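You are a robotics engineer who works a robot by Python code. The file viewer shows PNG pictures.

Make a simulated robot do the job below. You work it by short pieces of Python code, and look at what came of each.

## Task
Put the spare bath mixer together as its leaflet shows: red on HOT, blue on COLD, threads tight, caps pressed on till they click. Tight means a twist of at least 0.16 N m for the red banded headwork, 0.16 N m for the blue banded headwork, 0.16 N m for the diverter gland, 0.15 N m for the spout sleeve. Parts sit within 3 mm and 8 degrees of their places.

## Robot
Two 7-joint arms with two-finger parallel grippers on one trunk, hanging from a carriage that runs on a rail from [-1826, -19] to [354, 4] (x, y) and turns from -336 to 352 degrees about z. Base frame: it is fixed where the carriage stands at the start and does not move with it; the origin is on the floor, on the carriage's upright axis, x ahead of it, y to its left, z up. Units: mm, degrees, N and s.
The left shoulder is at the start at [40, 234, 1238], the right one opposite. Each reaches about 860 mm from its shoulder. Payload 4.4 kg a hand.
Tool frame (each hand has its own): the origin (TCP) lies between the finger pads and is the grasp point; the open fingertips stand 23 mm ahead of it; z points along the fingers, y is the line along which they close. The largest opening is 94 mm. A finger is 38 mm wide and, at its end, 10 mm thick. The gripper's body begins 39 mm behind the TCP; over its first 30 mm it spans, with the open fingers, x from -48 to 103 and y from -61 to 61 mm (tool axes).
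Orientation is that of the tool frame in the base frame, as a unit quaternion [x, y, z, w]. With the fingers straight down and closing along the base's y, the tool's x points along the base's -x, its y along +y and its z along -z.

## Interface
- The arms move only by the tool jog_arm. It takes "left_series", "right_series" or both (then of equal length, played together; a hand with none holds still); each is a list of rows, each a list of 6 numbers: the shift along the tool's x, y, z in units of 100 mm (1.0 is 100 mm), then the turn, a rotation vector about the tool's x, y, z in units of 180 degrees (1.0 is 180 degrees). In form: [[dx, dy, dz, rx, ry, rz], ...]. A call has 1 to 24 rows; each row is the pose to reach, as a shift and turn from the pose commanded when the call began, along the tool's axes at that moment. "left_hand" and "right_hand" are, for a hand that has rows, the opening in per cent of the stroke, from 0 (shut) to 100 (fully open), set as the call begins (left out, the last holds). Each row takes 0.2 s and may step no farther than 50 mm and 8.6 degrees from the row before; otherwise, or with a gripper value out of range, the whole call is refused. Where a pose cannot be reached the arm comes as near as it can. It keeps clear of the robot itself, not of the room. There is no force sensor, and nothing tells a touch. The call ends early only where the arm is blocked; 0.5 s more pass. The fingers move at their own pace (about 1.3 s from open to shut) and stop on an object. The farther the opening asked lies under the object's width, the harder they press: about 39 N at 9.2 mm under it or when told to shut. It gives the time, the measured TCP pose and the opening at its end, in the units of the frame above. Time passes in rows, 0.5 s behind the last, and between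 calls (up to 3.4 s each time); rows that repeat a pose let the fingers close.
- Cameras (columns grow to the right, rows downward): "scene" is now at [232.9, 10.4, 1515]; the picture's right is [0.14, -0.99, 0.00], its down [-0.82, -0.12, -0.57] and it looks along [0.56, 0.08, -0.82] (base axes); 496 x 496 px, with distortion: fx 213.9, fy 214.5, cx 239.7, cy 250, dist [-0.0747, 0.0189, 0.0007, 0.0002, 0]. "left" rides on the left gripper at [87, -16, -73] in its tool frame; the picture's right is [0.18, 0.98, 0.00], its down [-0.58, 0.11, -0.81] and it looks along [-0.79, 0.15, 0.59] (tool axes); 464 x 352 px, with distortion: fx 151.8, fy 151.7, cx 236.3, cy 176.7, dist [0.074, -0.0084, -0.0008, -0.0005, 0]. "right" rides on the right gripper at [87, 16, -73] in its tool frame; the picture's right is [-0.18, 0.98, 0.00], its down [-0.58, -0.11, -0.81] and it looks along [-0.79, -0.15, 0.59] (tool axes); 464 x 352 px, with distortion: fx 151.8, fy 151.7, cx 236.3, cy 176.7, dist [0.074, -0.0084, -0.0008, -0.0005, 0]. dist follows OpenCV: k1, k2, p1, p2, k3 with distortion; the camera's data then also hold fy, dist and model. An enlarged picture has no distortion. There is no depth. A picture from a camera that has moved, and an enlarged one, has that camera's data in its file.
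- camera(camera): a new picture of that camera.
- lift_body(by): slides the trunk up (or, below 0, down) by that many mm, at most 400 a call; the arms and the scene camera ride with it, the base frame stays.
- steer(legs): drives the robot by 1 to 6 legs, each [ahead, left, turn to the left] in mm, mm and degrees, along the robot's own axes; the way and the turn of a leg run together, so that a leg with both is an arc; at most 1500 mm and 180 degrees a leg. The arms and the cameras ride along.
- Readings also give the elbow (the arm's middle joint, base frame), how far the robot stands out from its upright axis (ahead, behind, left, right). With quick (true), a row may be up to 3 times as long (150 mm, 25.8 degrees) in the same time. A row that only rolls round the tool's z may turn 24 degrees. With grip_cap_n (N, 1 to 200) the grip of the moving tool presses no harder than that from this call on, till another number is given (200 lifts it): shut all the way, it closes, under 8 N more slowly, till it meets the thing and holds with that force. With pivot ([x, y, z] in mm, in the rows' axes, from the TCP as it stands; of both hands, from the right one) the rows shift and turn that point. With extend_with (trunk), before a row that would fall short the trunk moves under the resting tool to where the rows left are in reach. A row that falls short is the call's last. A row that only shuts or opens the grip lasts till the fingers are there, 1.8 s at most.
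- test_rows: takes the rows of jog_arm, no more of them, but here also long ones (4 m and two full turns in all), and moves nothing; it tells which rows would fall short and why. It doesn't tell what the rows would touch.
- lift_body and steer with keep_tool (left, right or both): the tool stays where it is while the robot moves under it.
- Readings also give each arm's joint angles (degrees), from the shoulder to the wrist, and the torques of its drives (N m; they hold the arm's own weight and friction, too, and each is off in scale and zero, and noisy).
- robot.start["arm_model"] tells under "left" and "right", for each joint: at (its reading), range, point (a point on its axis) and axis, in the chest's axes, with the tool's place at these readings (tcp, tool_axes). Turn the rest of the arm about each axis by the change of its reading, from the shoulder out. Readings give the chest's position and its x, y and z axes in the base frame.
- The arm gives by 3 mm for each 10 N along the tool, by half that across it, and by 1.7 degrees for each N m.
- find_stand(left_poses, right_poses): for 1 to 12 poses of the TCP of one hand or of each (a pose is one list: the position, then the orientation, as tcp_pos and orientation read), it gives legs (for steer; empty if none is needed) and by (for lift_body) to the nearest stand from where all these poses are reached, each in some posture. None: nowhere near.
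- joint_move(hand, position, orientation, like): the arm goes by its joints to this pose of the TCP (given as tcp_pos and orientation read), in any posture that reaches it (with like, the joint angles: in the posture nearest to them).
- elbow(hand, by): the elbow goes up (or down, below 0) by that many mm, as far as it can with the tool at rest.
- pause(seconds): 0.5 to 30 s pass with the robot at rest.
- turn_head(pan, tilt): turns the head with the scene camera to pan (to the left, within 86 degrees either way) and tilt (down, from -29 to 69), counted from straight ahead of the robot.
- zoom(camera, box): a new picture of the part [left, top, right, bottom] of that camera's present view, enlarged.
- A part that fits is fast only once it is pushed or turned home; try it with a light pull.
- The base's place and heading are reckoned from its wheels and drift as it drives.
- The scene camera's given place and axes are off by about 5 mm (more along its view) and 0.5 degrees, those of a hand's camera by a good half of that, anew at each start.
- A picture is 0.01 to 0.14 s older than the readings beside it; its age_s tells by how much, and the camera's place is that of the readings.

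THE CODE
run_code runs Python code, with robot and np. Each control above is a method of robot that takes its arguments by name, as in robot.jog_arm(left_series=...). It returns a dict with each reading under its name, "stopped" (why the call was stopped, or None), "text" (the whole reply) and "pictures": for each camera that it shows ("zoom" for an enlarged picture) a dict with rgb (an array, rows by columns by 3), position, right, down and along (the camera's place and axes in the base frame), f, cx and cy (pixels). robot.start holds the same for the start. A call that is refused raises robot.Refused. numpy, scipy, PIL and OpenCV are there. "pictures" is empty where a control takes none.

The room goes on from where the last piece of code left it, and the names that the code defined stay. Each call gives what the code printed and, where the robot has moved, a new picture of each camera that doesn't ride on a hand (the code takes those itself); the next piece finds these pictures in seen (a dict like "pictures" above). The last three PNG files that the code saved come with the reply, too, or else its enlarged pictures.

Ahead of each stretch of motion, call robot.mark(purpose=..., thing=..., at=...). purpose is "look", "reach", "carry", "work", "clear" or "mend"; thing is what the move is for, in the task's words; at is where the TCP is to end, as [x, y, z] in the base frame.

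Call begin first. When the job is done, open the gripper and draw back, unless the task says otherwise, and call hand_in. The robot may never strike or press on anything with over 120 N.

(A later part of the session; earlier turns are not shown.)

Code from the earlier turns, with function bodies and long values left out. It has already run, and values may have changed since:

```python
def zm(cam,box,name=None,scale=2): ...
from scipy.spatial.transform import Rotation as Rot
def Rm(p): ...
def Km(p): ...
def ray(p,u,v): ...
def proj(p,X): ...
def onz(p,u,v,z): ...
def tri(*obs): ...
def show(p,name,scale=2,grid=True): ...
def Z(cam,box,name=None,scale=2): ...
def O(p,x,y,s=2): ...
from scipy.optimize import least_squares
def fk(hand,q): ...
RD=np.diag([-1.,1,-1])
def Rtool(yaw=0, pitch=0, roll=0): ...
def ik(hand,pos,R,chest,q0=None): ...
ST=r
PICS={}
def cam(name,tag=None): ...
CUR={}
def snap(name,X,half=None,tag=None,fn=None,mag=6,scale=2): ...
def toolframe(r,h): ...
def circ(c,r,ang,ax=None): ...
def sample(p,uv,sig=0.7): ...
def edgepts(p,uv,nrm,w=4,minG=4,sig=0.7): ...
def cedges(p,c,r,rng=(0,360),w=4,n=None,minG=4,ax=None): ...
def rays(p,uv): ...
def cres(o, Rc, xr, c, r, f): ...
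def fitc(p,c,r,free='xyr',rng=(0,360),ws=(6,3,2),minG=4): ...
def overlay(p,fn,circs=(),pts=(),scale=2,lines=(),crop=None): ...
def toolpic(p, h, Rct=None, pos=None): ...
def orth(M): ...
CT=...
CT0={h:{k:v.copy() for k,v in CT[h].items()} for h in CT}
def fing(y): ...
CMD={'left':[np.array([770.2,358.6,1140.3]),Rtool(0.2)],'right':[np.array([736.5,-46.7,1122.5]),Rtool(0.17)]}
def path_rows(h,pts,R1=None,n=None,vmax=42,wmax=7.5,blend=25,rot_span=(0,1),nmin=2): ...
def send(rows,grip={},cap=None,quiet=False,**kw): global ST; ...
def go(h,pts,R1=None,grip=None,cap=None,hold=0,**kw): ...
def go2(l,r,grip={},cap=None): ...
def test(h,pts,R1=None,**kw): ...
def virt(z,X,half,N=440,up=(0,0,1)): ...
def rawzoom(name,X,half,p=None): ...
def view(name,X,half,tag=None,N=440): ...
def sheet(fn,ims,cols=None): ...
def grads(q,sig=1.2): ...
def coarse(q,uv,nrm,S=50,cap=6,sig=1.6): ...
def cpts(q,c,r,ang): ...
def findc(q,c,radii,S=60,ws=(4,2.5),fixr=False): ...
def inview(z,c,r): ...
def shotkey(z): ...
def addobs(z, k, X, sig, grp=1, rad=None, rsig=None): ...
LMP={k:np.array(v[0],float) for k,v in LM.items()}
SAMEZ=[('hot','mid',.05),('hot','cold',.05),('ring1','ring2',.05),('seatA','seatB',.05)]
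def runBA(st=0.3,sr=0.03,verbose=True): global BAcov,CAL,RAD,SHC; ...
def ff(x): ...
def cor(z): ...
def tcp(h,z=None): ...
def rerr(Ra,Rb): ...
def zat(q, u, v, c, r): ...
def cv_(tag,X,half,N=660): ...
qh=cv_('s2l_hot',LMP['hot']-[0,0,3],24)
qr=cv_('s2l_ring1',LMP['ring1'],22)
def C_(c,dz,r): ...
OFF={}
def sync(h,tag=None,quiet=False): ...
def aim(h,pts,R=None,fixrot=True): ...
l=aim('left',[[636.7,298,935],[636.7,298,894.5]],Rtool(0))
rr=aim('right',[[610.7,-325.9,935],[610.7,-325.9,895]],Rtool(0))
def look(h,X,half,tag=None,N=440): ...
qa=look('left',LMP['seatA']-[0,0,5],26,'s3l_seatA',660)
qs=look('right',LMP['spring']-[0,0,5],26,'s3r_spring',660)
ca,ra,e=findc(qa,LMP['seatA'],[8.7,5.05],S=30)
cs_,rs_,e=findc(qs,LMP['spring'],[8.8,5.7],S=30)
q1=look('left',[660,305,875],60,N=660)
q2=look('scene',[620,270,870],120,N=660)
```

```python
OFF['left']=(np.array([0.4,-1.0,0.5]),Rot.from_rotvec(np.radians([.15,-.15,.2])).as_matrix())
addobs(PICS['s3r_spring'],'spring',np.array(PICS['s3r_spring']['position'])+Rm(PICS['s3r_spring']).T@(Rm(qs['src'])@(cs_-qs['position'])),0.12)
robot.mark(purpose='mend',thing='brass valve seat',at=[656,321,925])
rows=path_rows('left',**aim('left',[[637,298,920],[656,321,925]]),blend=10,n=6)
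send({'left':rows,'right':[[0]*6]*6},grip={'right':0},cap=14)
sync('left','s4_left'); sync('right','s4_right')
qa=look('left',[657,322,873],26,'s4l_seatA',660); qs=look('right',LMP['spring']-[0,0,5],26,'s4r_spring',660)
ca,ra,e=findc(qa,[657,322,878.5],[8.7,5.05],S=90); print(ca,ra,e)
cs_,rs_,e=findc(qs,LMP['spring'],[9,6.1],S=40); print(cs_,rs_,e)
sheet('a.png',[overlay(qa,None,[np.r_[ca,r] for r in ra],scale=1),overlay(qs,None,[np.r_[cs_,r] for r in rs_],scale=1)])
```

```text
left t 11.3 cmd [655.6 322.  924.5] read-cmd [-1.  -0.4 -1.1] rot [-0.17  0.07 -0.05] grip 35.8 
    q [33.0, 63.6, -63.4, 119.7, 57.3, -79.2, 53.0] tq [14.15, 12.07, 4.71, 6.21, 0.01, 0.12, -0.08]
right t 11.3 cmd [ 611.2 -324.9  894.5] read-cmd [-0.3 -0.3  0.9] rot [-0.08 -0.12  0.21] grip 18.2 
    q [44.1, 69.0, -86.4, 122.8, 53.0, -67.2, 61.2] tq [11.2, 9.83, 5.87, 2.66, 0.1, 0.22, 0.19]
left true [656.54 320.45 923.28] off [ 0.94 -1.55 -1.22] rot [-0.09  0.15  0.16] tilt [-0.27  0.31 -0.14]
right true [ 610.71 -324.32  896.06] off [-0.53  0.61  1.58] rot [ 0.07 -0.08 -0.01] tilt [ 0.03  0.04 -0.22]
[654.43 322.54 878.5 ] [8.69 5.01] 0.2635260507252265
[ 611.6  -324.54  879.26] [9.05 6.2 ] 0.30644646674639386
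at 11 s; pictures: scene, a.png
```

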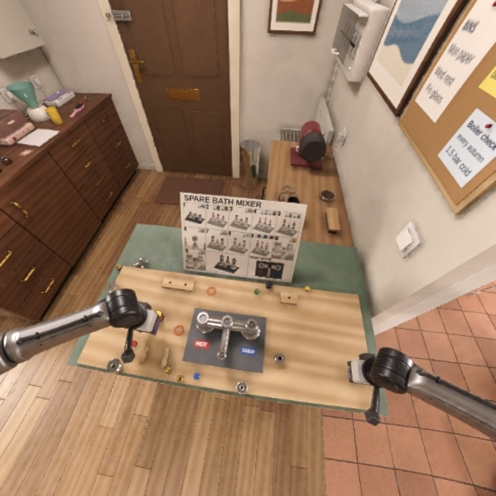

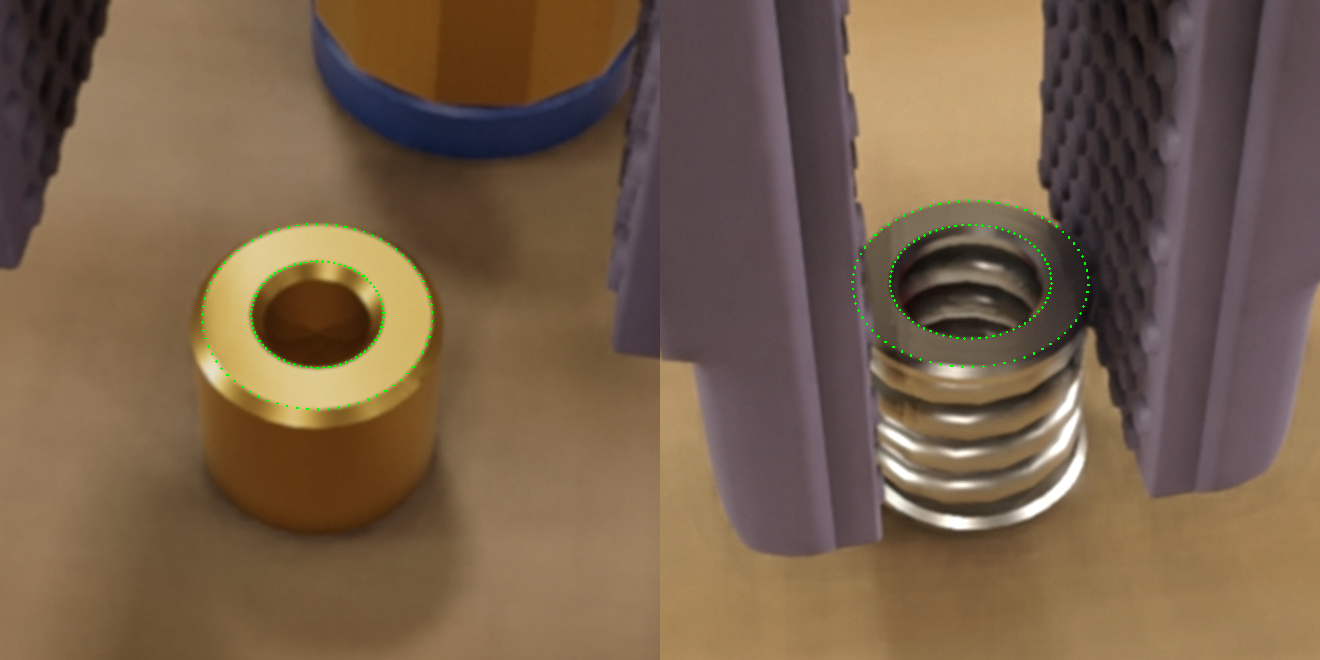

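```python
def rel(h,X): 
    t,Rt=tcp(h); return Rt.T@(np.array(X)-t)
HELD={'right':rel('right',cs_)}; print(HELD)
LMP['seatA2']=ca.copy()
def obs(q,k,c,sig=0.12,rad=None):
    z=q['src']['raw']; addobs(z,k,np.array(z['position'])+Rm(z).T@(Rm(q['src'])@(c-q['position'])),sig,rad=rad); LMP.setdefault(k,np.array(c,float))
obs(qa,'seatA2',ca,rad=('seat',ra.mean())); SAMEZ.append(('seatA','seatA2',.05))
OFF['left']=(np.array([0.7,-1.2,1.0]),OFF['left'][1])
robot.mark(purpose='reach',thing='brass valve seat',at=[654.4,322.5,894.5])
go('left',**aim('left',[654.4,322.5,894.5]),n=4)
sync('left','s5_left')
qa=look('left',ca-[0,0,5],26,'s5l_seatA',660); ca,ra,e=findc(qa,ca,[8.7,5.05],S=60); print(ca,ra,e,rel('left',ca)); obs(qa,'seatA2',ca,rad=('seat',ra.mean()))
sheet('a.png',[overlay(qa,None,[np.r_[ca,r] for r in ra],scale=1)])
```

```text
{'right': array([-0.9 , -0.23, 16.81])}
left t 12.4 cmd [653.7 323.7 893.5] read-cmd [ 1.1 -1.9  0.8] rot [-0.17  0.07 -0.05] grip 35.8 
    q [30.7, 61.8, -64.5, 116.1, 54.5, -76.1, 51.9] tq [14.07, 12.22, 4.57, 6.46, 0.03, 0.15, -0.13]
left true [655.94 320.99 892.34] off [ 2.24 -2.71 -1.16] rot [-0.16  0.1   0.04] tilt [-0.33  0.25 -0.26]
[655.06 322.12 878.5 ] [8.68 5.  ] 0.3146364583395077 [ 0.82  1.2  13.84]
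at 12 s; pictures: scene, a.png
```

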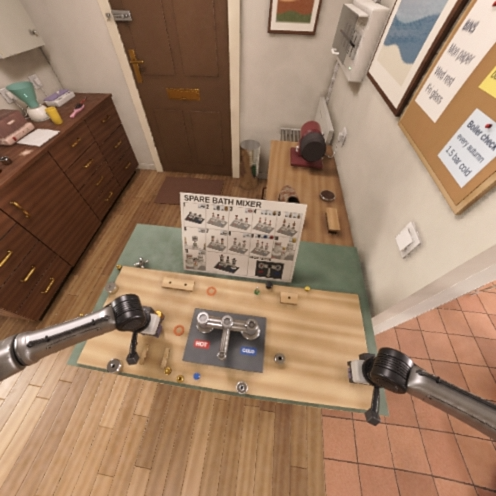

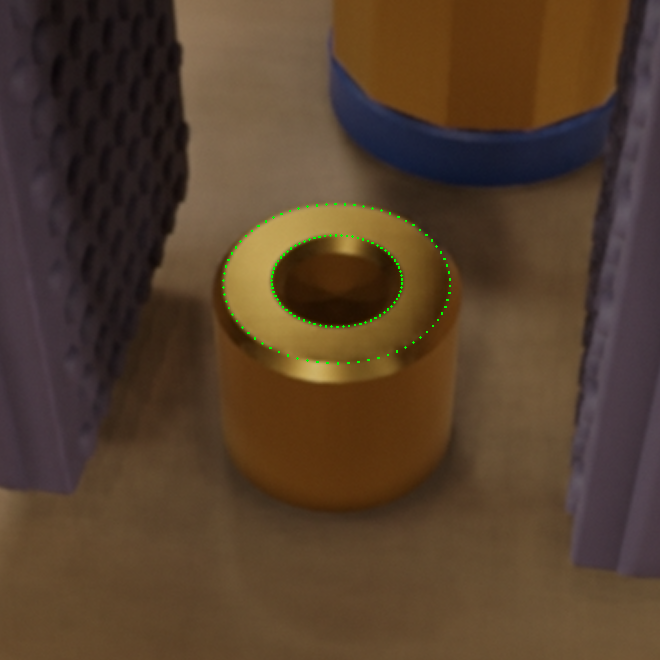

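```python
def nudge(h,d,grip=None,cap=None,n=2,hold=0,R1=None,**kw): return go(h,CMD[h][0]+np.array(d,float),R1,grip=grip,cap=cap,n=n,hold=hold,**kw)
nudge('left',[-0.8,1.3,2.3],grip=0,cap=14,n=1,hold=4)
sync('left','s6_left')
qa=look('left',ca-[0,0,5],26,'s6l_seatA',660); c1,ra,e=findc(qa,ca,[8.7,5.05],S=60); print(c1,ra,e,rel('left',c1)); HELD['left']=rel('left',c1)
sheet('a.png',[overlay(qa,None,[np.r_[c1,r] for r in ra],scale=1)])
```

```text
left t 13.8 cmd [652.9 325.  895.8] read-cmd [ 0.5 -0.9 -1.4] rot [-0.17  0.07 -0.05] grip 18.8 
    q [30.7, 62.3, -64.4, 116.5, 54.7, -76.1, 51.9] tq [14.53, 12.59, 4.49, 6.89, 0.06, 0.16, -0.09]
left true [654.  322.4 893.9] off [ 1.1 -2.6 -1.9] rot [-0.14  0.13  0.03] tilt [-0.32  0.28 -0.26]
[654.07 321.73 878.5 ] [8.59 5.01] 0.4324170578132899 [-0.15 -0.58 15.4 ]
at 14 s; pictures: scene, a.png
```

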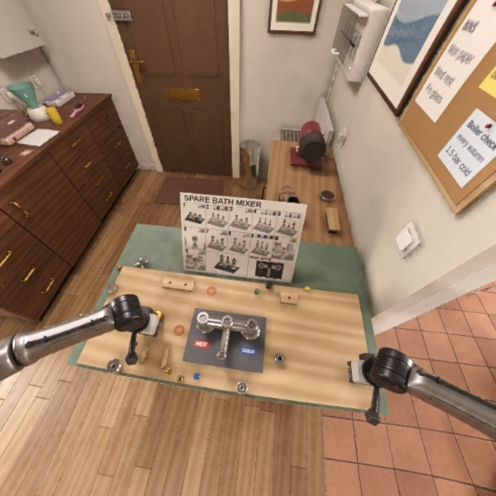

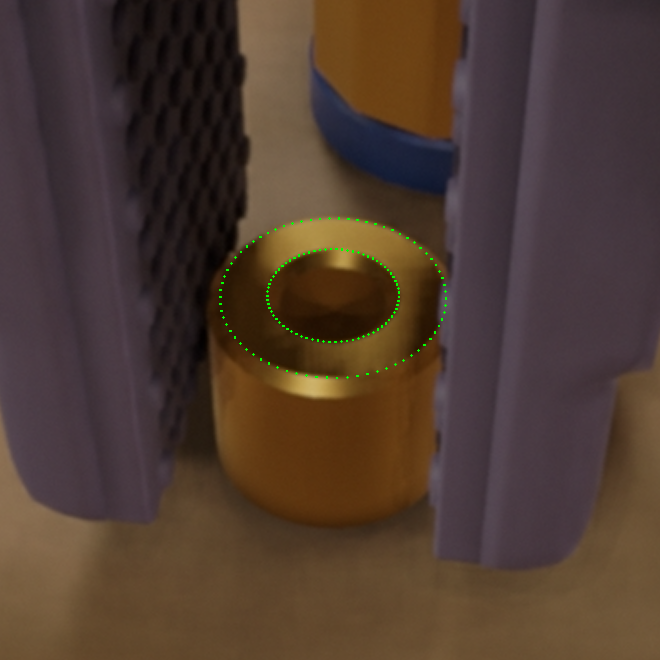

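```python
CT['left']['pos'][1]=-13.15; HELD['left'][1]=0; CT['right']['pos'][1]=16.43; HELD['right'][1]=0
sync('left',quiet=True); sync('right',quiet=True)
OFF['left']=(np.array([0.8,-1.2,-0.5]),OFF['left'][1])
robot.mark(purpose='carry',thing='brass valve seat to the HOT socket',at=[703.7,151.1,988])
l=aim('left',[[652,322,1000],[703.5,151.1,1003],[703.5,151.1,988]],Rtool(0)); rr=aim('right',[[611,-324,990],[690,-120,1005]],Rtool(0))
go2(dict(blend=[45,12],**l),dict(blend=50,**rr))
sync('left','s7_left'); sync('right','s7_right')
t,Rt=tcp('left'); top=t+Rt@HELD['left']; print('seat top',top)
q=look('left',LMP['hot']+[0,0,12],32,'s7l_hot',800)
sheet('a.png',[overlay(q,None,[C_(top,0,8.7),C_(top,-17,9.7),C_(LMP['hot'],0,17),C_(LMP['hot'],0,11.3)],scale=1)])
```

```text
left t 16.5 cmd [702.7 152.3 988.5] read-cmd [-0.8 -0.   0. ] rot [ 0.09  0.01 -0.43] grip 18.5 
    q [46.0, 37.8, -65.3, 118.2, 57.4, -100.7, 69.2] tq [21.5, 4.37, 4.5, 6.8, -0.01, 0.01, -0.02]
right t 16.5 cmd [ 690.5 -120.3 1003.4] read-cmd [ 0.5  2.1 -0.6] rot [-0.05 -0.08 -0.  ] grip 18.2 
    q [60.2, 38.0, -81.4, 120.3, 64.7, -92.8, 80.2] tq [18.48, 3.96, 8.35, 2.61, 0.19, 0.3, 0.18]
left true [702.52 150.   988.42] off [-0.18 -2.3  -0.08] rot [ 0.1  -0.1  -0.14] tilt [ 0.24 -0.22 -0.18]
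right true [ 690.35 -120.88 1003.82] off [-0.18 -0.59  0.4 ] rot [ 0.05 -0.13 -0.13] tilt [-0.01 -0.05 -0.13]
seat top [702.73 150.06 973.02]
at 16 s; pictures: scene, a.png
```

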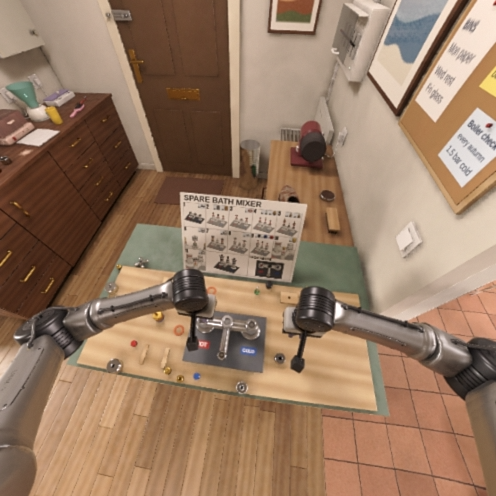

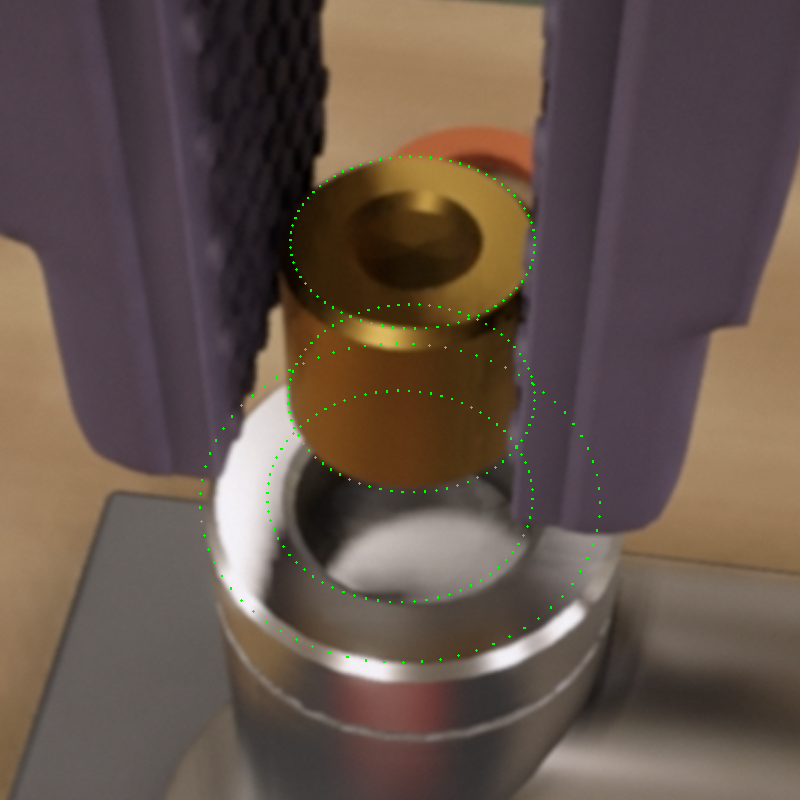

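```python
def fitm(q,c,model,S=40,ws=(5,3),free='xy',minG=1.2,ret=False):
    # model: list of (dz, r, a0, a1) arcs; angles relative to the direction towards the camera (0 = nearest point)
    c=np.array(c,float); o=np.array(q['position']); Rc=Rm(q); a0=np.degrees(np.arctan2(o[1]-c[1],o[0]-c[0]))
    if S:
        U=[cpts(q,c+[0,0,m[0]],m[1],a0+np.arange(m[2],m[3],4.)) for m in model]
        d,s=coarse(q,np.vstack([u[0] for u in U]),np.vstack([u[1] for u in U]),S); c=onz(q,*(proj(q,c)+d),c[2])
    idx=['xyz'.index(k) for k in free]
    for w in ws:
        E=[]
        for m in model:
            uv,n=cpts(q,c+[0,0,m[0]],m[1],a0+np.arange(m[2],m[3],2.)); E.append(edgepts(q,uv,n,w,minG,sig=1.5))
        X=[rays(q,e) for e in E]
        def f(x):
            u=c.copy(); u[idx]=x; return np.concatenate([cres(o,Rc,xr,u+[0,0,m[0]],m[1],q['f']) for xr,m in zip(X,model) if len(xr)])
        s=least_squares(f,c[idx],loss='cauchy',f_scale=1.0); c[idx]=s.x
    q['E']=np.vstack(E); return c,round(float(np.median(np.abs(s.fun))),2),len(s.fun)
SOCK=[(0,17,-85,85),(0,11.3,-85,85)]
for fr in('xy','xyz'):
    c,e,n=fitm(q,LMP['hot'],SOCK,free=fr); print(fr,c,e,n)
c,e,n=fitm(q,LMP['hot'],SOCK); E=q['E']
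ct,e,n=fitm(q,top,[(0,8.7,-180,180),(0,5.0,-180,180)],S=20); print('seat',ct,e,'need',c[:2]-ct[:2])
sheet('a.png',[overlay(q,None,[C_(ct,0,8.7),C_(ct,-17,9.7),C_(c,0,17),C_(c,0,11.3)],pts=[E],scale=1)])
```

```text
xy [703.87 149.81 941.94] 0.53 125
xyz [703.65 149.77 942.31] 0.57 126
seat [702.68 150.04 973.02] 0.6 need [ 1.19 -0.23]
at 16 s; pictures: a.png
```

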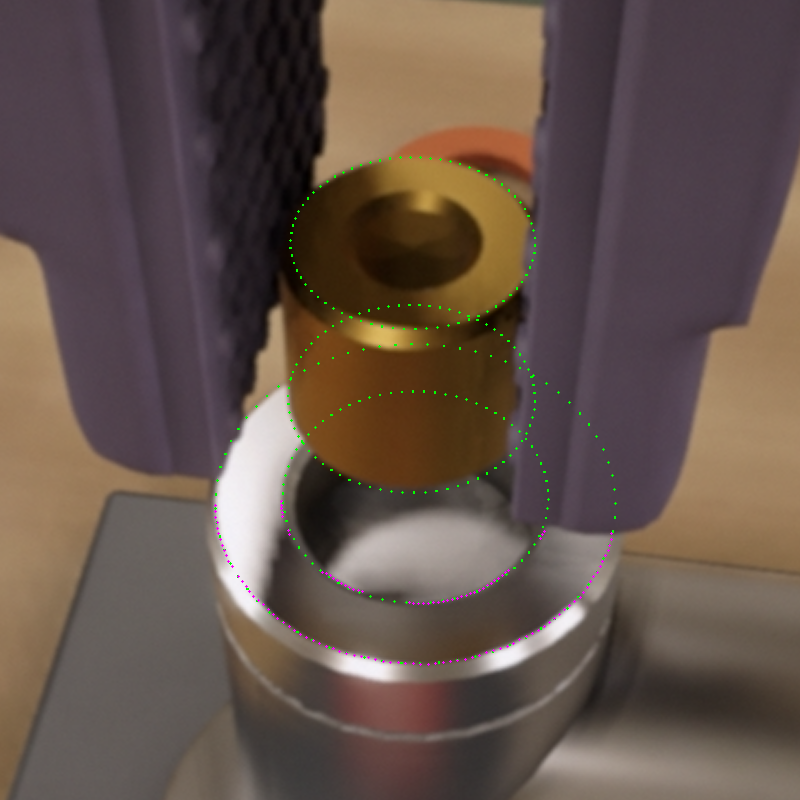

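```python
obs(q,'hot',c,0.15)
def lower(h,dxy,dz,n=5,grip=None,cap=None,hold=0,pre=4):
    p=CMD[h][0]; a=p+[dxy[0],dxy[1],-min(pre,-dz/2)]; return go(h,[a,p+[dxy[0],dxy[1],dz]],n=n,blend=2,grip=grip,cap=cap,hold=hold)
robot.mark(purpose='carry',thing='brass valve seat into the HOT socket',at=[703.6,149.8,965])
lower('left',[1.1,-0.2],-23.5,n=6)
sync('left','s8_left'); t,Rt=tcp('left'); top=t+Rt@HELD['left']; print('seat top',top)
q=look('left',LMP['hot']+[0,0,4],32,'s8l_hot',800)
c,e,n=fitm(q,c,[(0,17,-60,60)],S=20); print(c,e,n)
sheet('a.png',[overlay(q,None,[C_(top,0,8.7),C_(c,0,17),C_(c,0,11.3)],scale=1)])
```

```text
left t 17.9 cmd [703.8 152.1 965. ] read-cmd [-2.3 -0.5  0.7] rot [0.09 0.01 0.03] grip 18.6 
    q [44.3, 37.6, -66.3, 116.1, 55.3, -98.3, 68.2] tq [20.43, 4.29, 4.8, 5.8, -0.23, 0.23, -0.05]
left true [703.72 150.81 965.49] off [-0.08 -1.29  0.49] rot [-0.03  0.16  0.17] tilt [0.11 0.03 0.14]
seat top [703.86 150.84 950.09]
[704.15 150.63 941.94] 0.45 37
at 18 s; pictures: scene, a.png
```

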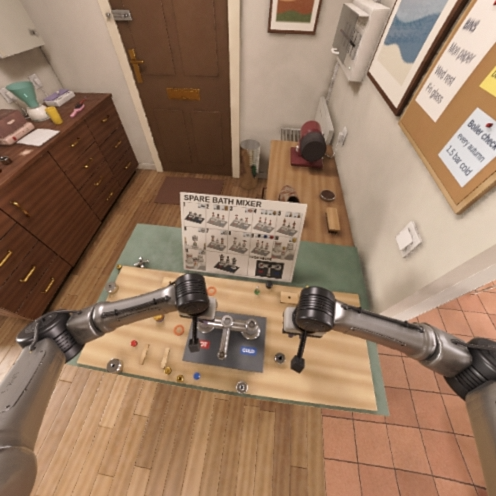

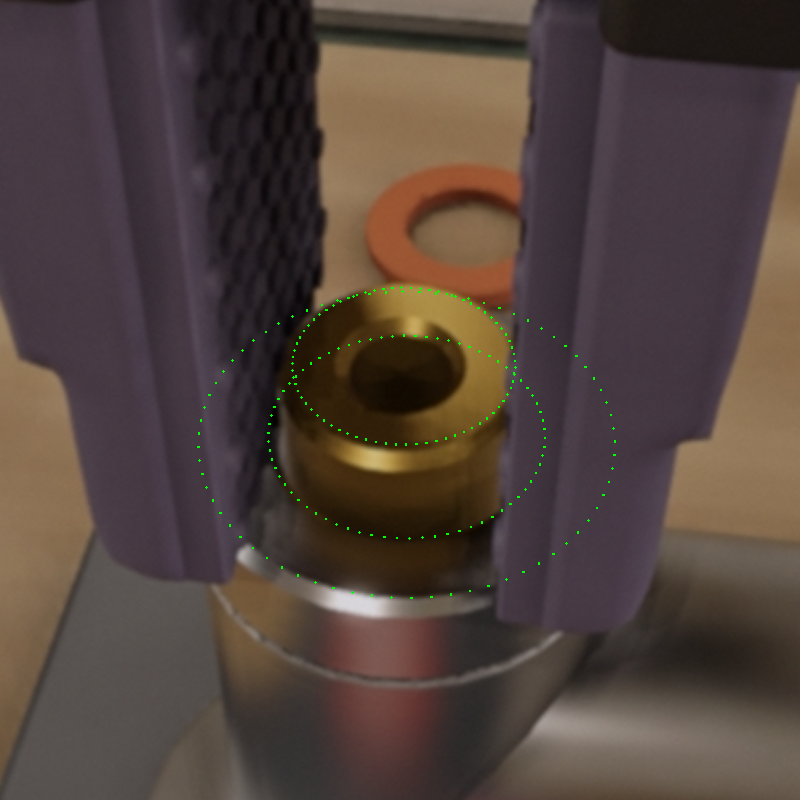

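```python
obs(q,'hot',c,0.2)
def poses(h,pts,R1=None,start=None,**kw):
    keep=CMD[h]
    if start is not None: CMD[h]=list(start)
    p0,R0=CMD[h]
    try: rows=path_rows(h,pts,R1,**kw)
    finally: CMD[h]=keep
    return [(p0+R0@np.array(r[:3])*100,R0@Rot.from_rotvec(np.array(r[3:])*np.pi).as_matrix()) for r in rows]
def stay(h,n): return [tuple(CMD[h])]*n
def play(seqs,grip={},cap=None,**kw):
    n=max(len(s) for s in seqs.values()); assert n<=24,n; rows={}
    for h,s in seqs.items():
        s=list(s)+[s[-1]]*(n-len(s)); p0,R0=CMD[h]
        rows[h]=[[float(x) for x in np.r_[R0.T@(p-p0)/100,Rot.from_matrix(R0.T@R).as_rotvec()/np.pi]] for p,R in s]
    return send(rows,grip,cap,**kw)
OFF['left']=(np.array([0.3,-1.5,0]),Rot.from_rotvec(np.radians([.0,0,.1])).as_matrix())
robot.mark(purpose='reach',thing='second brass valve seat (left hand); spring over the middle socket (right hand)',at=[535,190.8,925])
sl=stay('left',3)+poses('left',blend=[20,40],**aim('left',[[703.8,150.8,1000],[545,190,985],[535,190.8,925]],Rtool(0)))
sr=poses('right',blend=12,**aim('right',[[703.5,76,1004],[703.5,76,991]],Rtool(0)))
print(len(sl),len(sr))
play({'left':sl,'right':stay('right',len(sl)-len(sr)+2)+sr},grip={'left':31})
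sync('left','s9_left'); sync('right','s9_right')
qb=look('left',LMP['seatB']-[0,0,4],40,'s9l_seatB',660); cb,rb,e=findc(qb,LMP['seatB'],[8.7,5.05],S=60); print(cb,rb,e,rel('left',cb))
t,Rt=tcp('right'); top=t+Rt@HELD['right']; print('spring top',top)
q=look('right',LMP['mid']+[0,0,12],32,'s9r_mid',660)
c,e,n=fitm(q,LMP['mid'],SOCK); print('mid',c,e,n); print(fitm(q,c,SOCK,free='xyz'))
ct,e,n=fitm(q,top,[(0,9.05,-180,180),(0,6.2,-180,180)],S=20); print('spring',ct,e,'need',c[:2]-ct[:2])
sheet('a.png',[overlay(qb,None,[np.r_[cb,r] for r in rb],scale=1),overlay(q,None,[C_(ct,0,9.05),C_(ct,-18,9.7),C_(c,0,17),C_(c,0,11.3)],scale=1)])
```

```text
12 7
left t 21.6 cmd [534.7 192.3 925. ] read-cmd [-1.   0.3 -0.7] rot [ 0.23 -0.11  0.21] grip 30.4 
    q [27.4, 50.9, -73.8, 138.6, 39.4, -94.0, 79.9] tq [11.78, 8.54, 2.62, 9.24, -0.01, 0.21, -0.07]
right t 21.6 cmd [703.7  76.6 990.6] read-cmd [ 0.6  0.  -1.5] rot [-0.06 -0.01 -0.13] grip 18.2 
    q [61.2, 7.2, -84.1, 97.2, 61.8, -95.2, 87.5] tq [21.22, -0.81, 8.63, 3.02, 0.13, 0.25, 0.24]
left true [533.63 190.32 923.16] off [-1.07 -1.98 -1.84] rot [0.14 0.12 0.15] tilt [0.14 0.12 0.05]
right true [704.55  77.71 990.32] off [ 0.87  1.12 -0.29] rot [-0.07 -0.09 -0.24] tilt [-0.12  0.04 -0.11]
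[533.09 189.52 878.48] [8.67 4.97] 0.3110047221953144 [ 0.45 -0.9  44.68]
spring top [705.43  77.67 973.51]
mid [705.01  77.57 941.93] 0.78 143
(array([704.43,  77.67, 942.94]), 0.74, 145)
spring [705.41  77.64 973.51] 0.53 need [-0.4  -0.07]
at 22 s; pictures: scene, a.png
```

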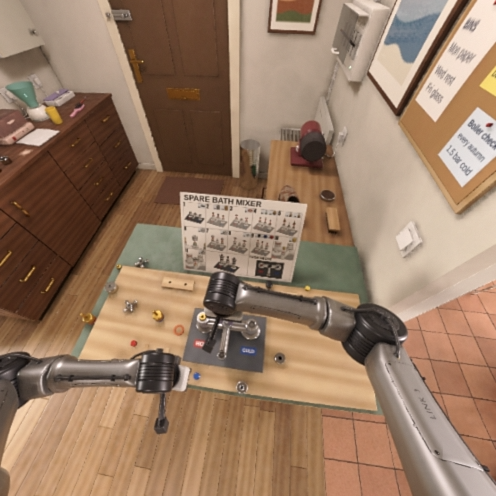

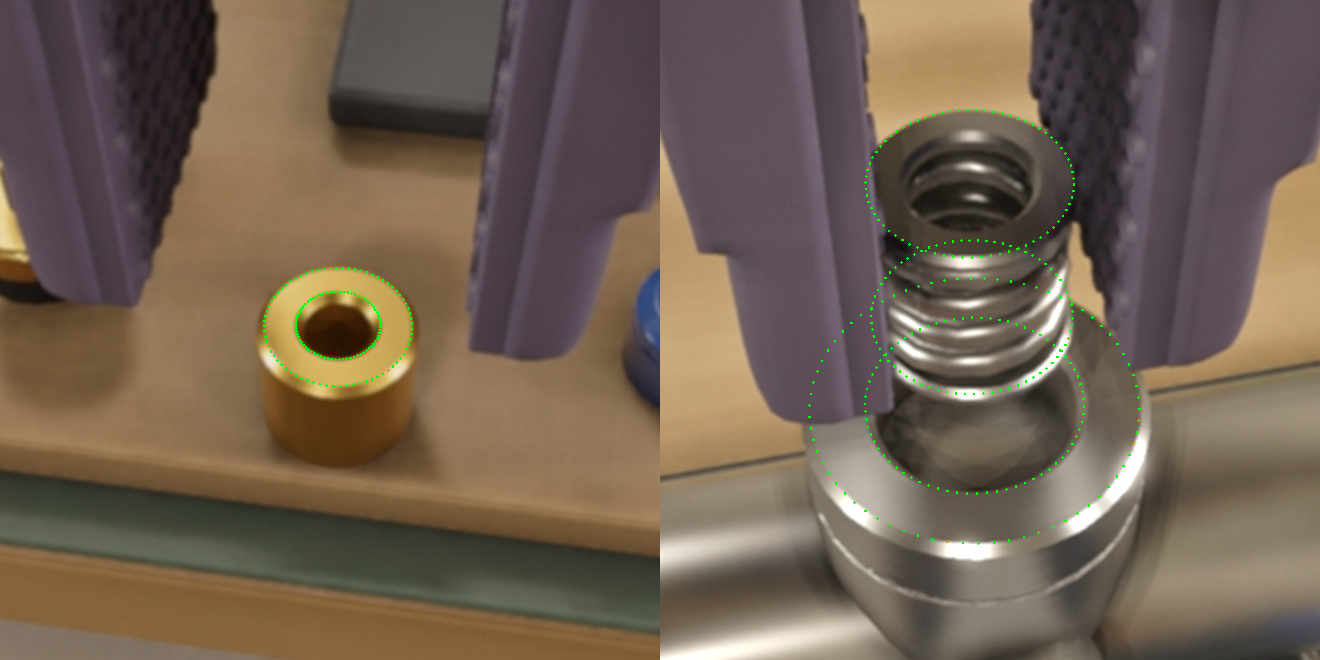

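```python
obs(q,'mid',c,0.15); obs(qb,'seatB',cb,0.12,rad=('seat',rb.mean()))
def lowp(h,dxy,dz,n=5,pre=4):
    p=CMD[h][0]; a=p+[dxy[0],dxy[1],-min(pre,-dz/2)]; return poses(h,[a,p+[dxy[0],dxy[1],dz]],n=n,blend=2)
robot.mark(purpose='carry',thing='spring into the middle socket; left hand onto the second seat',at=[704,77,968])
play({'left':lowp('left',[-0.4,-0.9],-28.8,6),'right':lowp('right',[-0.5,-0.1],-22.6,6)})
sync('left','s10_left'); sync('right','s10_right')
qb=look('left',cb-[0,0,4],40,'s10l_seatB',660); cb,rb,e=findc(qb,cb,[8.7,5.05],S=60); print(cb,rb,e,rel('left',cb))
t,Rt=tcp('right'); top=t+Rt@HELD['right']; print('spring top',top)
q=look('right',LMP['mid']+[0,0,6],32,'s10r_mid',660)
c,e,n=fitm(q,c,[(0,17,-60,60)],S=20); print(c,e,n)
sheet('a.png',[overlay(qb,None,[np.r_[cb,r] for r in rb],scale=1),overlay(q,None,[C_(top,0,9.05),C_(c,0,17),C_(c,0,11.3)],scale=1)])
```

```text
left t 23.2 cmd [534.3 191.4 896.2] read-cmd [-0.2  2.1  0.3] rot [ 0.23 -0.11  0.1 ] grip 30.4 
    q [25.4, 50.4, -75.1, 134.8, 36.3, -90.5, 78.4] tq [11.4, 8.36, 2.71, 9.59, 0.13, 0.09, -0.06]
right t 23.2 cmd [703.2  76.5 968. ] read-cmd [-0.6  1.5 -0. ] rot [-0.06 -0.13 -0.13] grip 18.2 
    q [59.6, 7.2, -85.2, 95.8, 60.0, -93.4, 86.7] tq [20.97, -1.81, 8.44, 3.13, 0.16, 0.2, 0.12]
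left true [533.76 190.46 895.93] off [-0.54 -0.94 -0.27] rot [0.12 0.01 0.19] tilt [0.12 0.01 0.09]
right true [703.95  77.06 969.16] off [0.78 0.57 1.15] rot [-0.01 -0.19 -0.32] tilt [-0.06 -0.06 -0.19]
[533.3  189.49 878.48] [8.69 4.91] 0.29793586735226935 [ 0.45 -1.   17.44]
spring top [704.87  77.04 952.35]
[705.3   76.83 941.93] 0.43 42
at 23 s; pictures: scene, a.png
```

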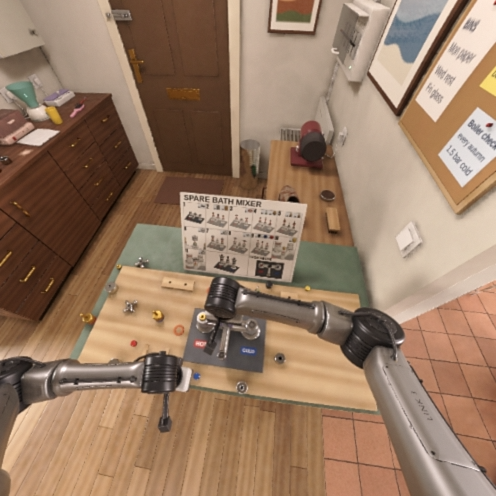

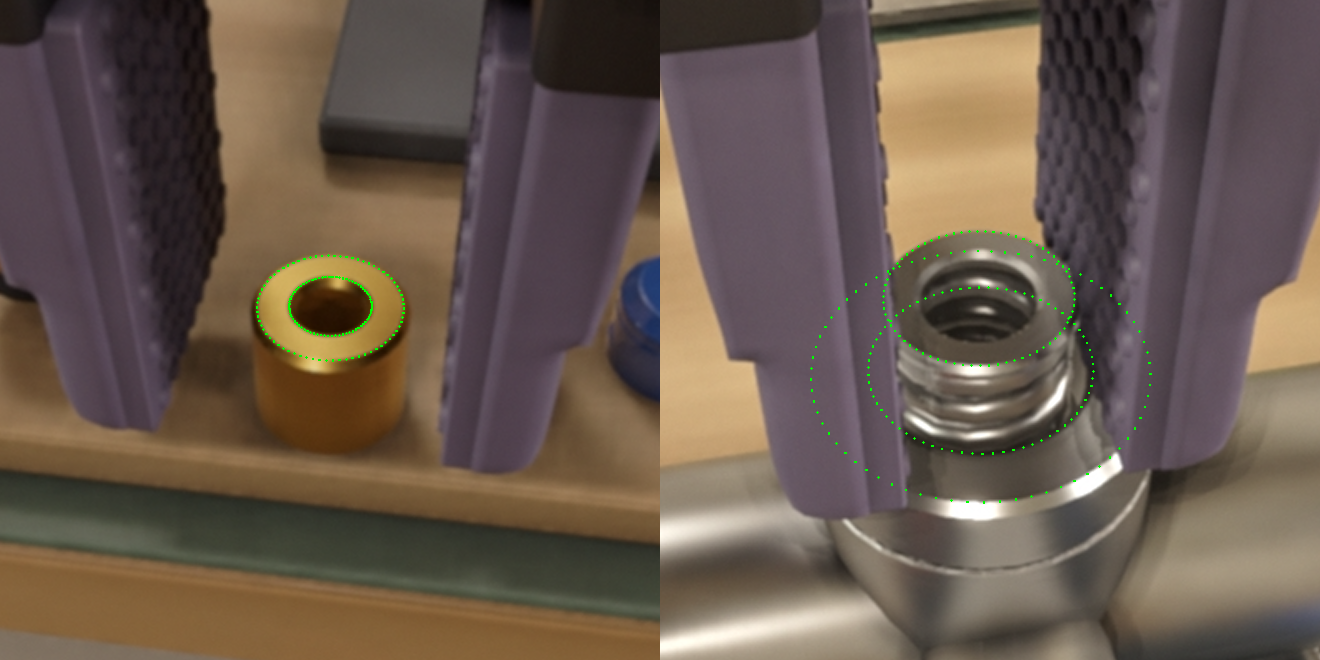

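```python
obs(q,'mid',c,0.2); obs(qb,'seatB',cb,0.12)
robot.mark(purpose='clear',thing='spring released; left hand grips the second seat',at=[780,-165,1005])
sr=stay('right',3)+poses('right',blend=25,**aim('right',[[704,77,1005],[780,-165,1005]],Rtool(0)))
sl=poses('left',[CMD['left'][0]+[-0.3,-1.0,-1.2]],n=1)
play({'left':sl,'right':sr},grip={'left':0,'right':31},cap=14)
sync('left','s11_left')
qb=look('left',cb-[0,0,4],26,'s11l_seatB',660); c1,e,n=fitm(qb,cb,[(0,8.7,-180,180),(0,5.0,-180,180)],S=40); HELD['left']=rel('left',c1); print(c1,e,HELD['left'])
im1=overlay(qb,None,[C_(c1,0,8.7),C_(c1,0,5)],scale=1)
sheet('a.png',[im1])
```

```text
left t 26.2 cmd [534.  190.4 895. ] read-cmd [-1.2  0.7  0.4] rot [ 0.23 -0.23  0.1 ] grip 19.0 
    q [25.3, 50.1, -75.2, 134.6, 36.2, -90.5, 78.4] tq [10.86, 7.49, 2.82, 9.23, 0.04, 0.05, -0.09]
right t 26.2 cmd [ 779.2 -165.6 1003.8] read-cmd [-0.6  1.1 -0.7] rot [-0.01 -0.19  0.14] grip 31.2 
    q [63.0, 39.7, -78.4, 105.4, 68.6, -89.4, 63.4] tq [21.31, 3.4, 8.98, 1.81, 0.21, 0.12, 0.15]
left true [533.52 189.23 895.22] off [-0.48 -1.17  0.22] rot [ 0.07 -0.05  0.28] tilt [ 0.07 -0.05  0.18]
[533.59 189.37 878.48] 0.33 [-0.06  0.12 16.74]
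at 26 s; pictures: scene, a.png
```

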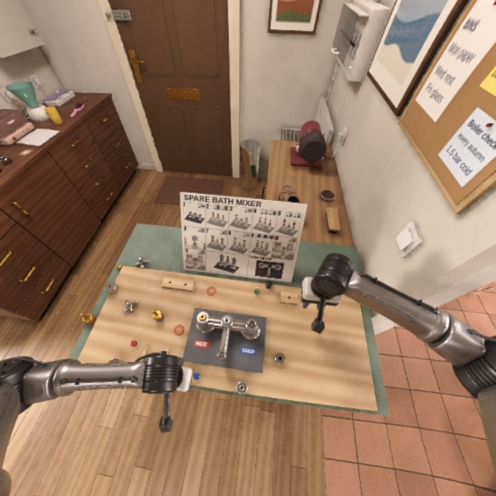

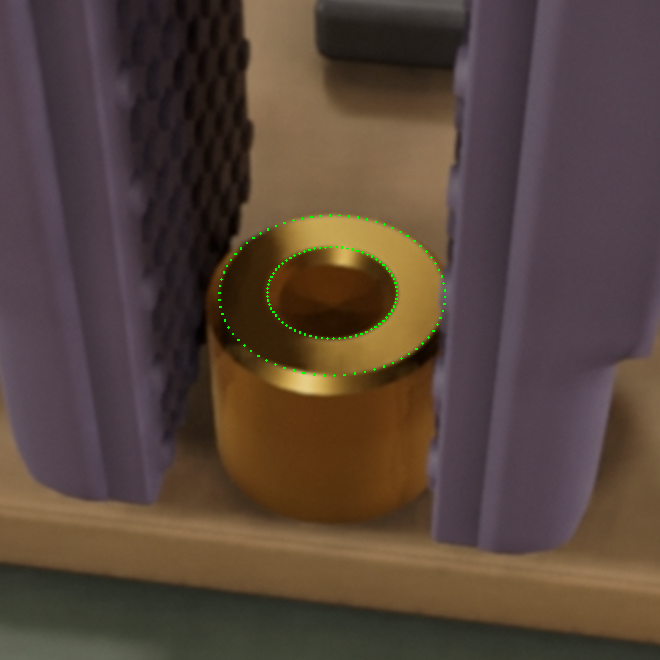

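```python
robot.mark(purpose='carry',thing='second brass valve seat to the COLD socket',at=[705,1.6,990])
play({'left':poses('left',blend=[50,12],**aim('left',[[534,189,1008],[704.5,1.6,1006],[704.5,1.6,990]],Rtool(0)))})
sync('left','s12_left'); t,Rt=tcp('left'); top=t+Rt@HELD['left']
q=look('left',LMP['cold']+[0,0,12],32,'s12l_cold',800)
c,e,n=fitm(q,LMP['cold'],SOCK); print('cold',c,e,n); print(fitm(q,c,SOCK,free='xyz'))
ct,e,n=fitm(q,top,[(0,8.7,-180,180),(0,5.0,-180,180)],S=20); print('seat',top,ct,e,'need',c[:2]-ct[:2])
sheet('a.png',[overlay(q,None,[C_(ct,0,8.7),C_(ct,-17,9.7),C_(c,0,17),C_(c,0,11.3)],scale=1)])
```

```text
left t 27.5 cmd [705.    2.8 989.8] read-cmd [-168.1  184.9  -19.2] rot [ 0.3  -0.17  0.28] grip 19.0 
    q [31.5, 50.1, -71.1, 143.8, 45.8, -100.3, 83.0] tq [12.12, 7.41, 2.78, 8.27, -0.02, 0.24, -0.14]
left true [537.56 185.02 970.85] off [-167.42  182.25  -18.93] rot [ 0.27 -0.04  0.35] tilt [0.19 0.01 0.07]
cold [703.97   0.52 941.94] 0.66 146
(array([705.76,  -0.69, 941.19]), 0.66, 147)
Traceback (most recent call last):
  File "code32", line 7, in <module>
    ct,e,n=fitm(q,top,[(0,8.7,-180,180),(0,5.0,-180,180)],S=20); print('seat',top,ct,e,'need',c[:2]-ct[:2])
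           ~~~~^^^^^^^^^^^^^^^^^^^^^^^^^^^^^^^^^^^^^^^^^^^^^^^^
  File "code27", line 16, in fitm
    s=least_squares(f,c[idx],loss='cauchy',f_scale=1.0); c[idx]=s.x
  File "code27", line 15, in f
    u=c.copy(); u[idx]=x; return np.concatenate([cres(o,Rc,xr,u+[0,0,m[0]],m[1],q['f']) for xr,m in zip(X,model) if len(xr)])
                                 ~~~~~~~~~~~~~~^^^^^^^^^^^^^^^^^^^^^^^^^^^^^^^^^^^^^^^^^^^^^^^^^^^^^^^^^^^^^^^^^^^^^^^^^^^^^^
ValueError: need at least one array to concatenate
at 27 s; pictures: scene, 135_zoom.png
```

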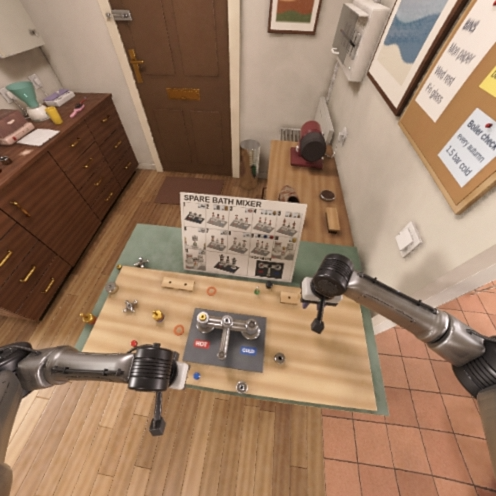

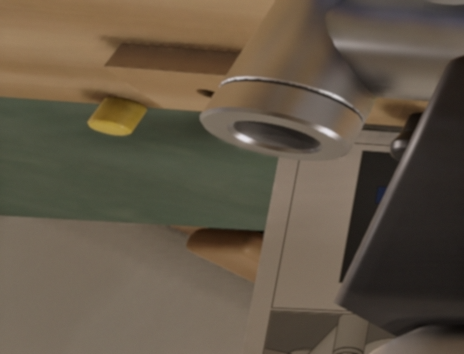

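```python
print(ST['text'])
t,Rt=tcp('left'); OFF['left']=(np.array([0.,-1.2,0.]),Rot.from_rotvec(np.radians([.15,-.05,.25])).as_matrix()); CMD['left']=[t-OFF['left'][0],CMD['left'][1]]
def torows(seqs):
    n=max(len(s) for s in seqs.values()); assert n<=24,n; rows={}
    for h,s in seqs.items():
        s=list(s)+[s[-1]]*(n-len(s)); p0,R0=CMD[h]
        rows[h]=[[float(x) for x in np.r_[R0.T@(p-p0)/100,Rot.from_matrix(R0.T@R).as_rotvec()/np.pi]] for p,R in s]
    return rows
def check(seqs):
    rows=torows(seqs); return robot.test_rows(**{h+'_series':rows[h] for h in rows})['text']
def play(seqs,grip={},cap=None,force=False,**kw):
    tx=check(seqs)
    if tx!='every row is in reach':
        print('TEST:',tx)
        if not force: raise RuntimeError('not in reach')
    return send(torows(seqs),grip,cap,**kw)
sl=poses('left',blend=[40,12],**aim('left',[[580,150,1003],[704.5,1.6,1005],[704.5,1.6,990]],Rtool(0)))
print(check({'left':sl}))
```

```text
time: 27.5
left_tcp_pos: [536.9, 187.7, 970.6]
left_orientation: [0.0, 1.0, 0.002, 0.001]
left_grip_width: 19.0
left_joint angles: [31.5, 50.1, -71.1, 143.8, 45.8, -100.3, 83.0]
left_joint torques: [12.12, 7.41, 2.78, 8.27, -0.02, 0.24, -0.14]
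left_elbow: [474.7, 506.2, 1095.6]
left hand out of reach, approached as far as the arm can: row 4 (row 4: joint 4 at its end (1 is at the shoulder); short by 25.0 mm and 0.0 degrees)
right_tcp_pos: [779.0, -166.0, 1003.4]
right_orientation: [-0.004, 1.0, 0.0, 0.0]
right_grip_width: 31.2
right_joint angles: [62.9, 39.6, -78.5, 105.3, 68.4, -89.4, 63.5]
right_joint torques: [21.63, 4.39, 9.01, 2.14, 0.13, 0.14, 0.22]
right_elbow: [609.3, -445.1, 1178.9]
left joints allow a turn about the tool's z of: [290.0, -100.0]
trunk travel left (down, up): [-452.0, 318.0]
robot x, y, heading: [290.2, -1.2, 0.1]
stands out: [538.0, 94.0, 577.0, 522.0]
chest position: [290.2, 3.9, 1315.7]
chest axes: [[1.0, 0.003, -0.0002], [-0.003, 1.0, 0.0001], [0.0002, -0.0001, 1.0]]
head pan, tilt: [8.1, 55.5]
every row is in reach
at 27 s; pictures: scene
```

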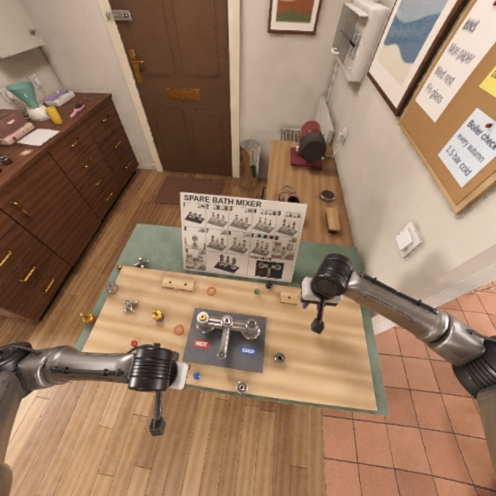

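```python
robot.mark(purpose='carry',thing='second brass valve seat to the COLD socket',at=[705,1.6,990])
play({'left':sl})
sync('left','s13_left'); t,Rt=tcp('left'); top=t+Rt@HELD['left']
q=look('left',LMP['cold']+[0,0,12],32,'s13l_cold',800)
c,e,n=fitm(q,LMP['cold'],SOCK); print('cold',c,e,n); print(fitm(q,c,SOCK,free='xyz'))
ct,e,n=fitm(q,top,[(0,8.7,-180,180),(0,5.0,-180,180)],S=20); print('seat',top,ct,e,'need',c[:2]-ct[:2])
sheet('a.png',[overlay(q,None,[C_(ct,0,8.7),C_(ct,-17,9.7),C_(c,0,17),C_(c,0,11.3)],scale=1)])
```

```text
left t 29.9 cmd [704.5   2.8 990. ] read-cmd [ 0.7  0.1 -0.4] rot [ 0.38 -0.17  0.25] grip 19.0 
    q [55.8, 17.3, -77.7, 106.3, 58.7, -99.6, 82.7] tq [23.56, -1.65, 5.05, 6.32, -0.03, 0.23, -0.13]
left true [706.87   1.77 989.53] off [ 2.37 -1.03 -0.47] rot [0.3  0.03 0.33] tilt [0.15 0.08 0.08]
cold [706.94   1.13 941.94] 0.63 120
(array([707.58,   1.2 , 940.81]), 0.56, 124)
seat [706.9    1.94 972.79] [706.86   1.95 972.79] 0.65 need [ 0.08 -0.82]
at 30 s; pictures: scene, a.png
```

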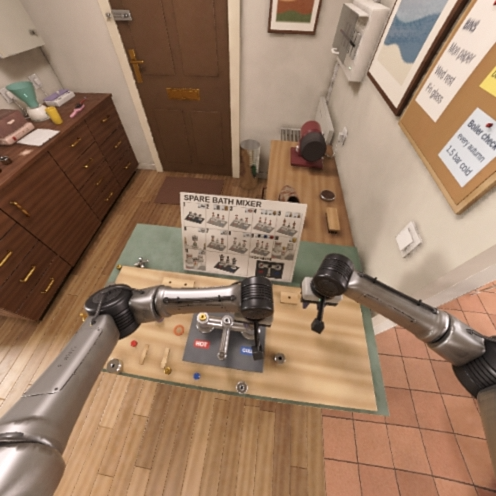

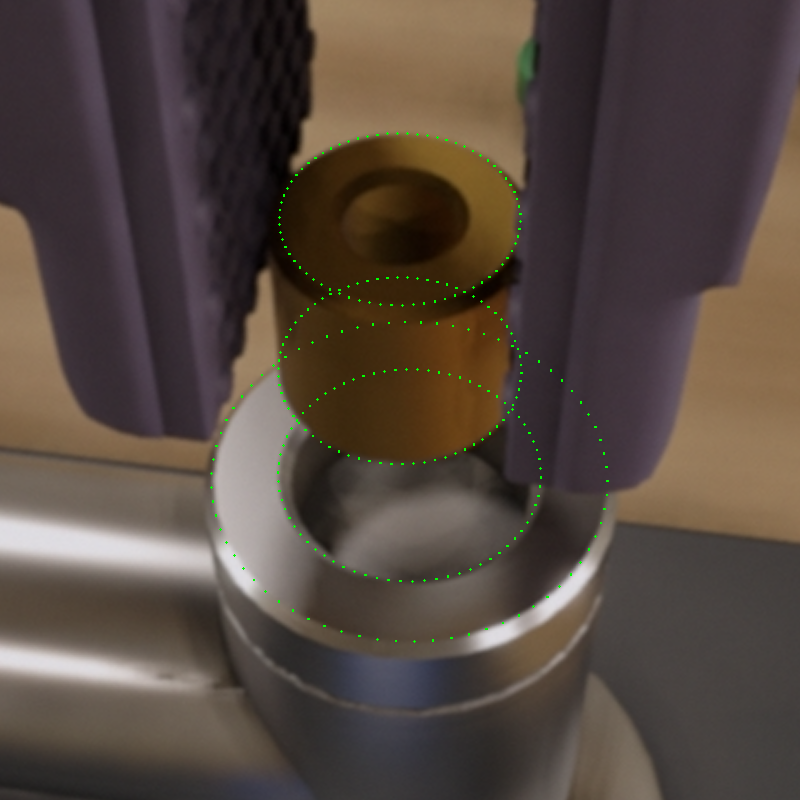

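```python
obs(q,'cold',c,0.15)
robot.mark(purpose='carry',thing='second brass valve seat into the COLD socket',at=[705,1.6,966])
play({'left':lowp('left',[0.3,-0.8],-23.8,6)})
sync('left','s14_left'); t,Rt=tcp('left'); top=t+Rt@HELD['left']; print('seat top',top)
q=look('left',LMP['cold']+[0,0,4],32,'s14l_cold',660)
c,e,n=fitm(q,c,[(0,17,-60,60)],S=20); print(c,e,n)
cam('scene','s14_scene'); q2=look('scene',[702,151,945],30,'s14_hot',660)
sheet('a.png',[overlay(q,None,[C_(top,0,8.7),C_(c,0,17),C_(c,0,11.3)],scale=1),q2])
```

```text
left t 31.6 cmd [704.8   2.  966.2] read-cmd [0.2 1.5 0.7] rot [ 0.38 -0.17  0.25] grip 19.0 
    q [54.1, 17.3, -78.9, 104.5, 56.7, -97.3, 81.5] tq [21.18, 0.53, 3.97, 5.33, -0.27, 0.07, -0.03]
left true [705.46   0.3  966.28] off [ 0.66 -1.7   0.08] rot [ 0.14 -0.03  0.28] tilt [-0.01  0.02  0.03]
seat top [705.51   0.42 949.55]
[705.29  -0.52 941.94] 0.26 40
at 32 s; pictures: scene, a.png
```

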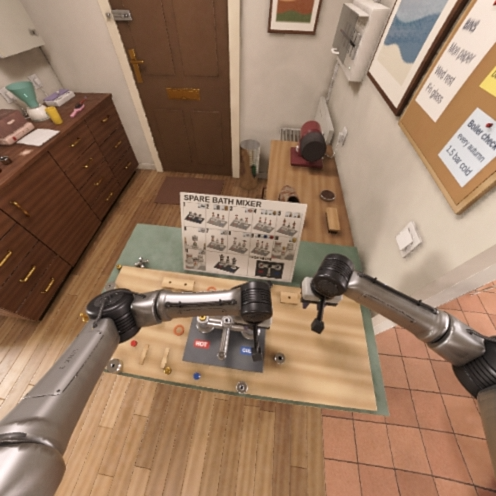

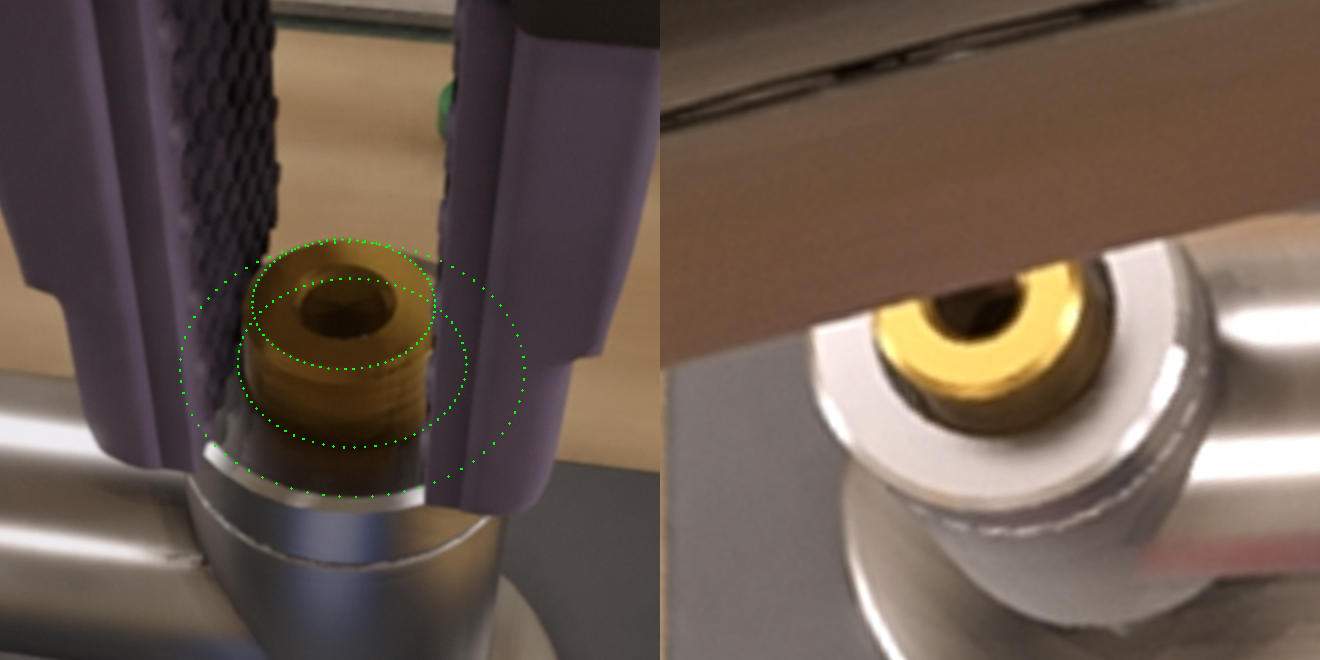

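```python
obs(q,'cold',c,0.2)
OFF['left']=(np.array([0.6,-1.4,0]),Rot.from_rotvec(np.radians([.1,0,.25])).as_matrix())
robot.mark(purpose='reach',thing='orange fibre washer',at=[825.4,158.9,912])
sl=stay('left',3)+poses('left',blend=[18,35],rot_span=(0.12,0.85),**aim('left',[[705,1,1003],[820,152,990],[825.4,158.9,912]],Rtool(-30)))
play({'left':sl},grip={'left':47})
sync('left','s15_left')
q=look('left',LMP['ring2'],34,'s15l_ring2',800); c,rr,e=findc(q,LMP['ring2'],[17.3,10.4],S=60); print(c,rr,e,rel('left',c))
cam('scene','s15_scene'); q2=look('scene',[690,76,945],110,'s15_mix',800)
sheet('a.png',[overlay(q,None,[np.r_[c,r] for r in rr],scale=1),q2])
```

```text
left t 35.2 cmd [824.8 160.3 912. ] read-cmd [-2.4  2.5 -0.5] rot [-0.09  0.17  0.34] grip 46.9 
    q [57.4, 31.3, -80.0, 86.3, 63.1, -80.9, 24.6] tq [25.68, 3.15, 5.46, 6.1, -0.05, 0.15, -0.02]
left true [822.14 160.07 912.06] off [-2.66 -0.23  0.06] rot [-0.09  0.25  0.43] tilt [ -0.25   0.19 -29.82]
[824.46 158.   863.66] [17.4  10.45] 0.44454652217060936 [-3.15 -0.39 48.4 ]
at 35 s; pictures: scene, a.png
```

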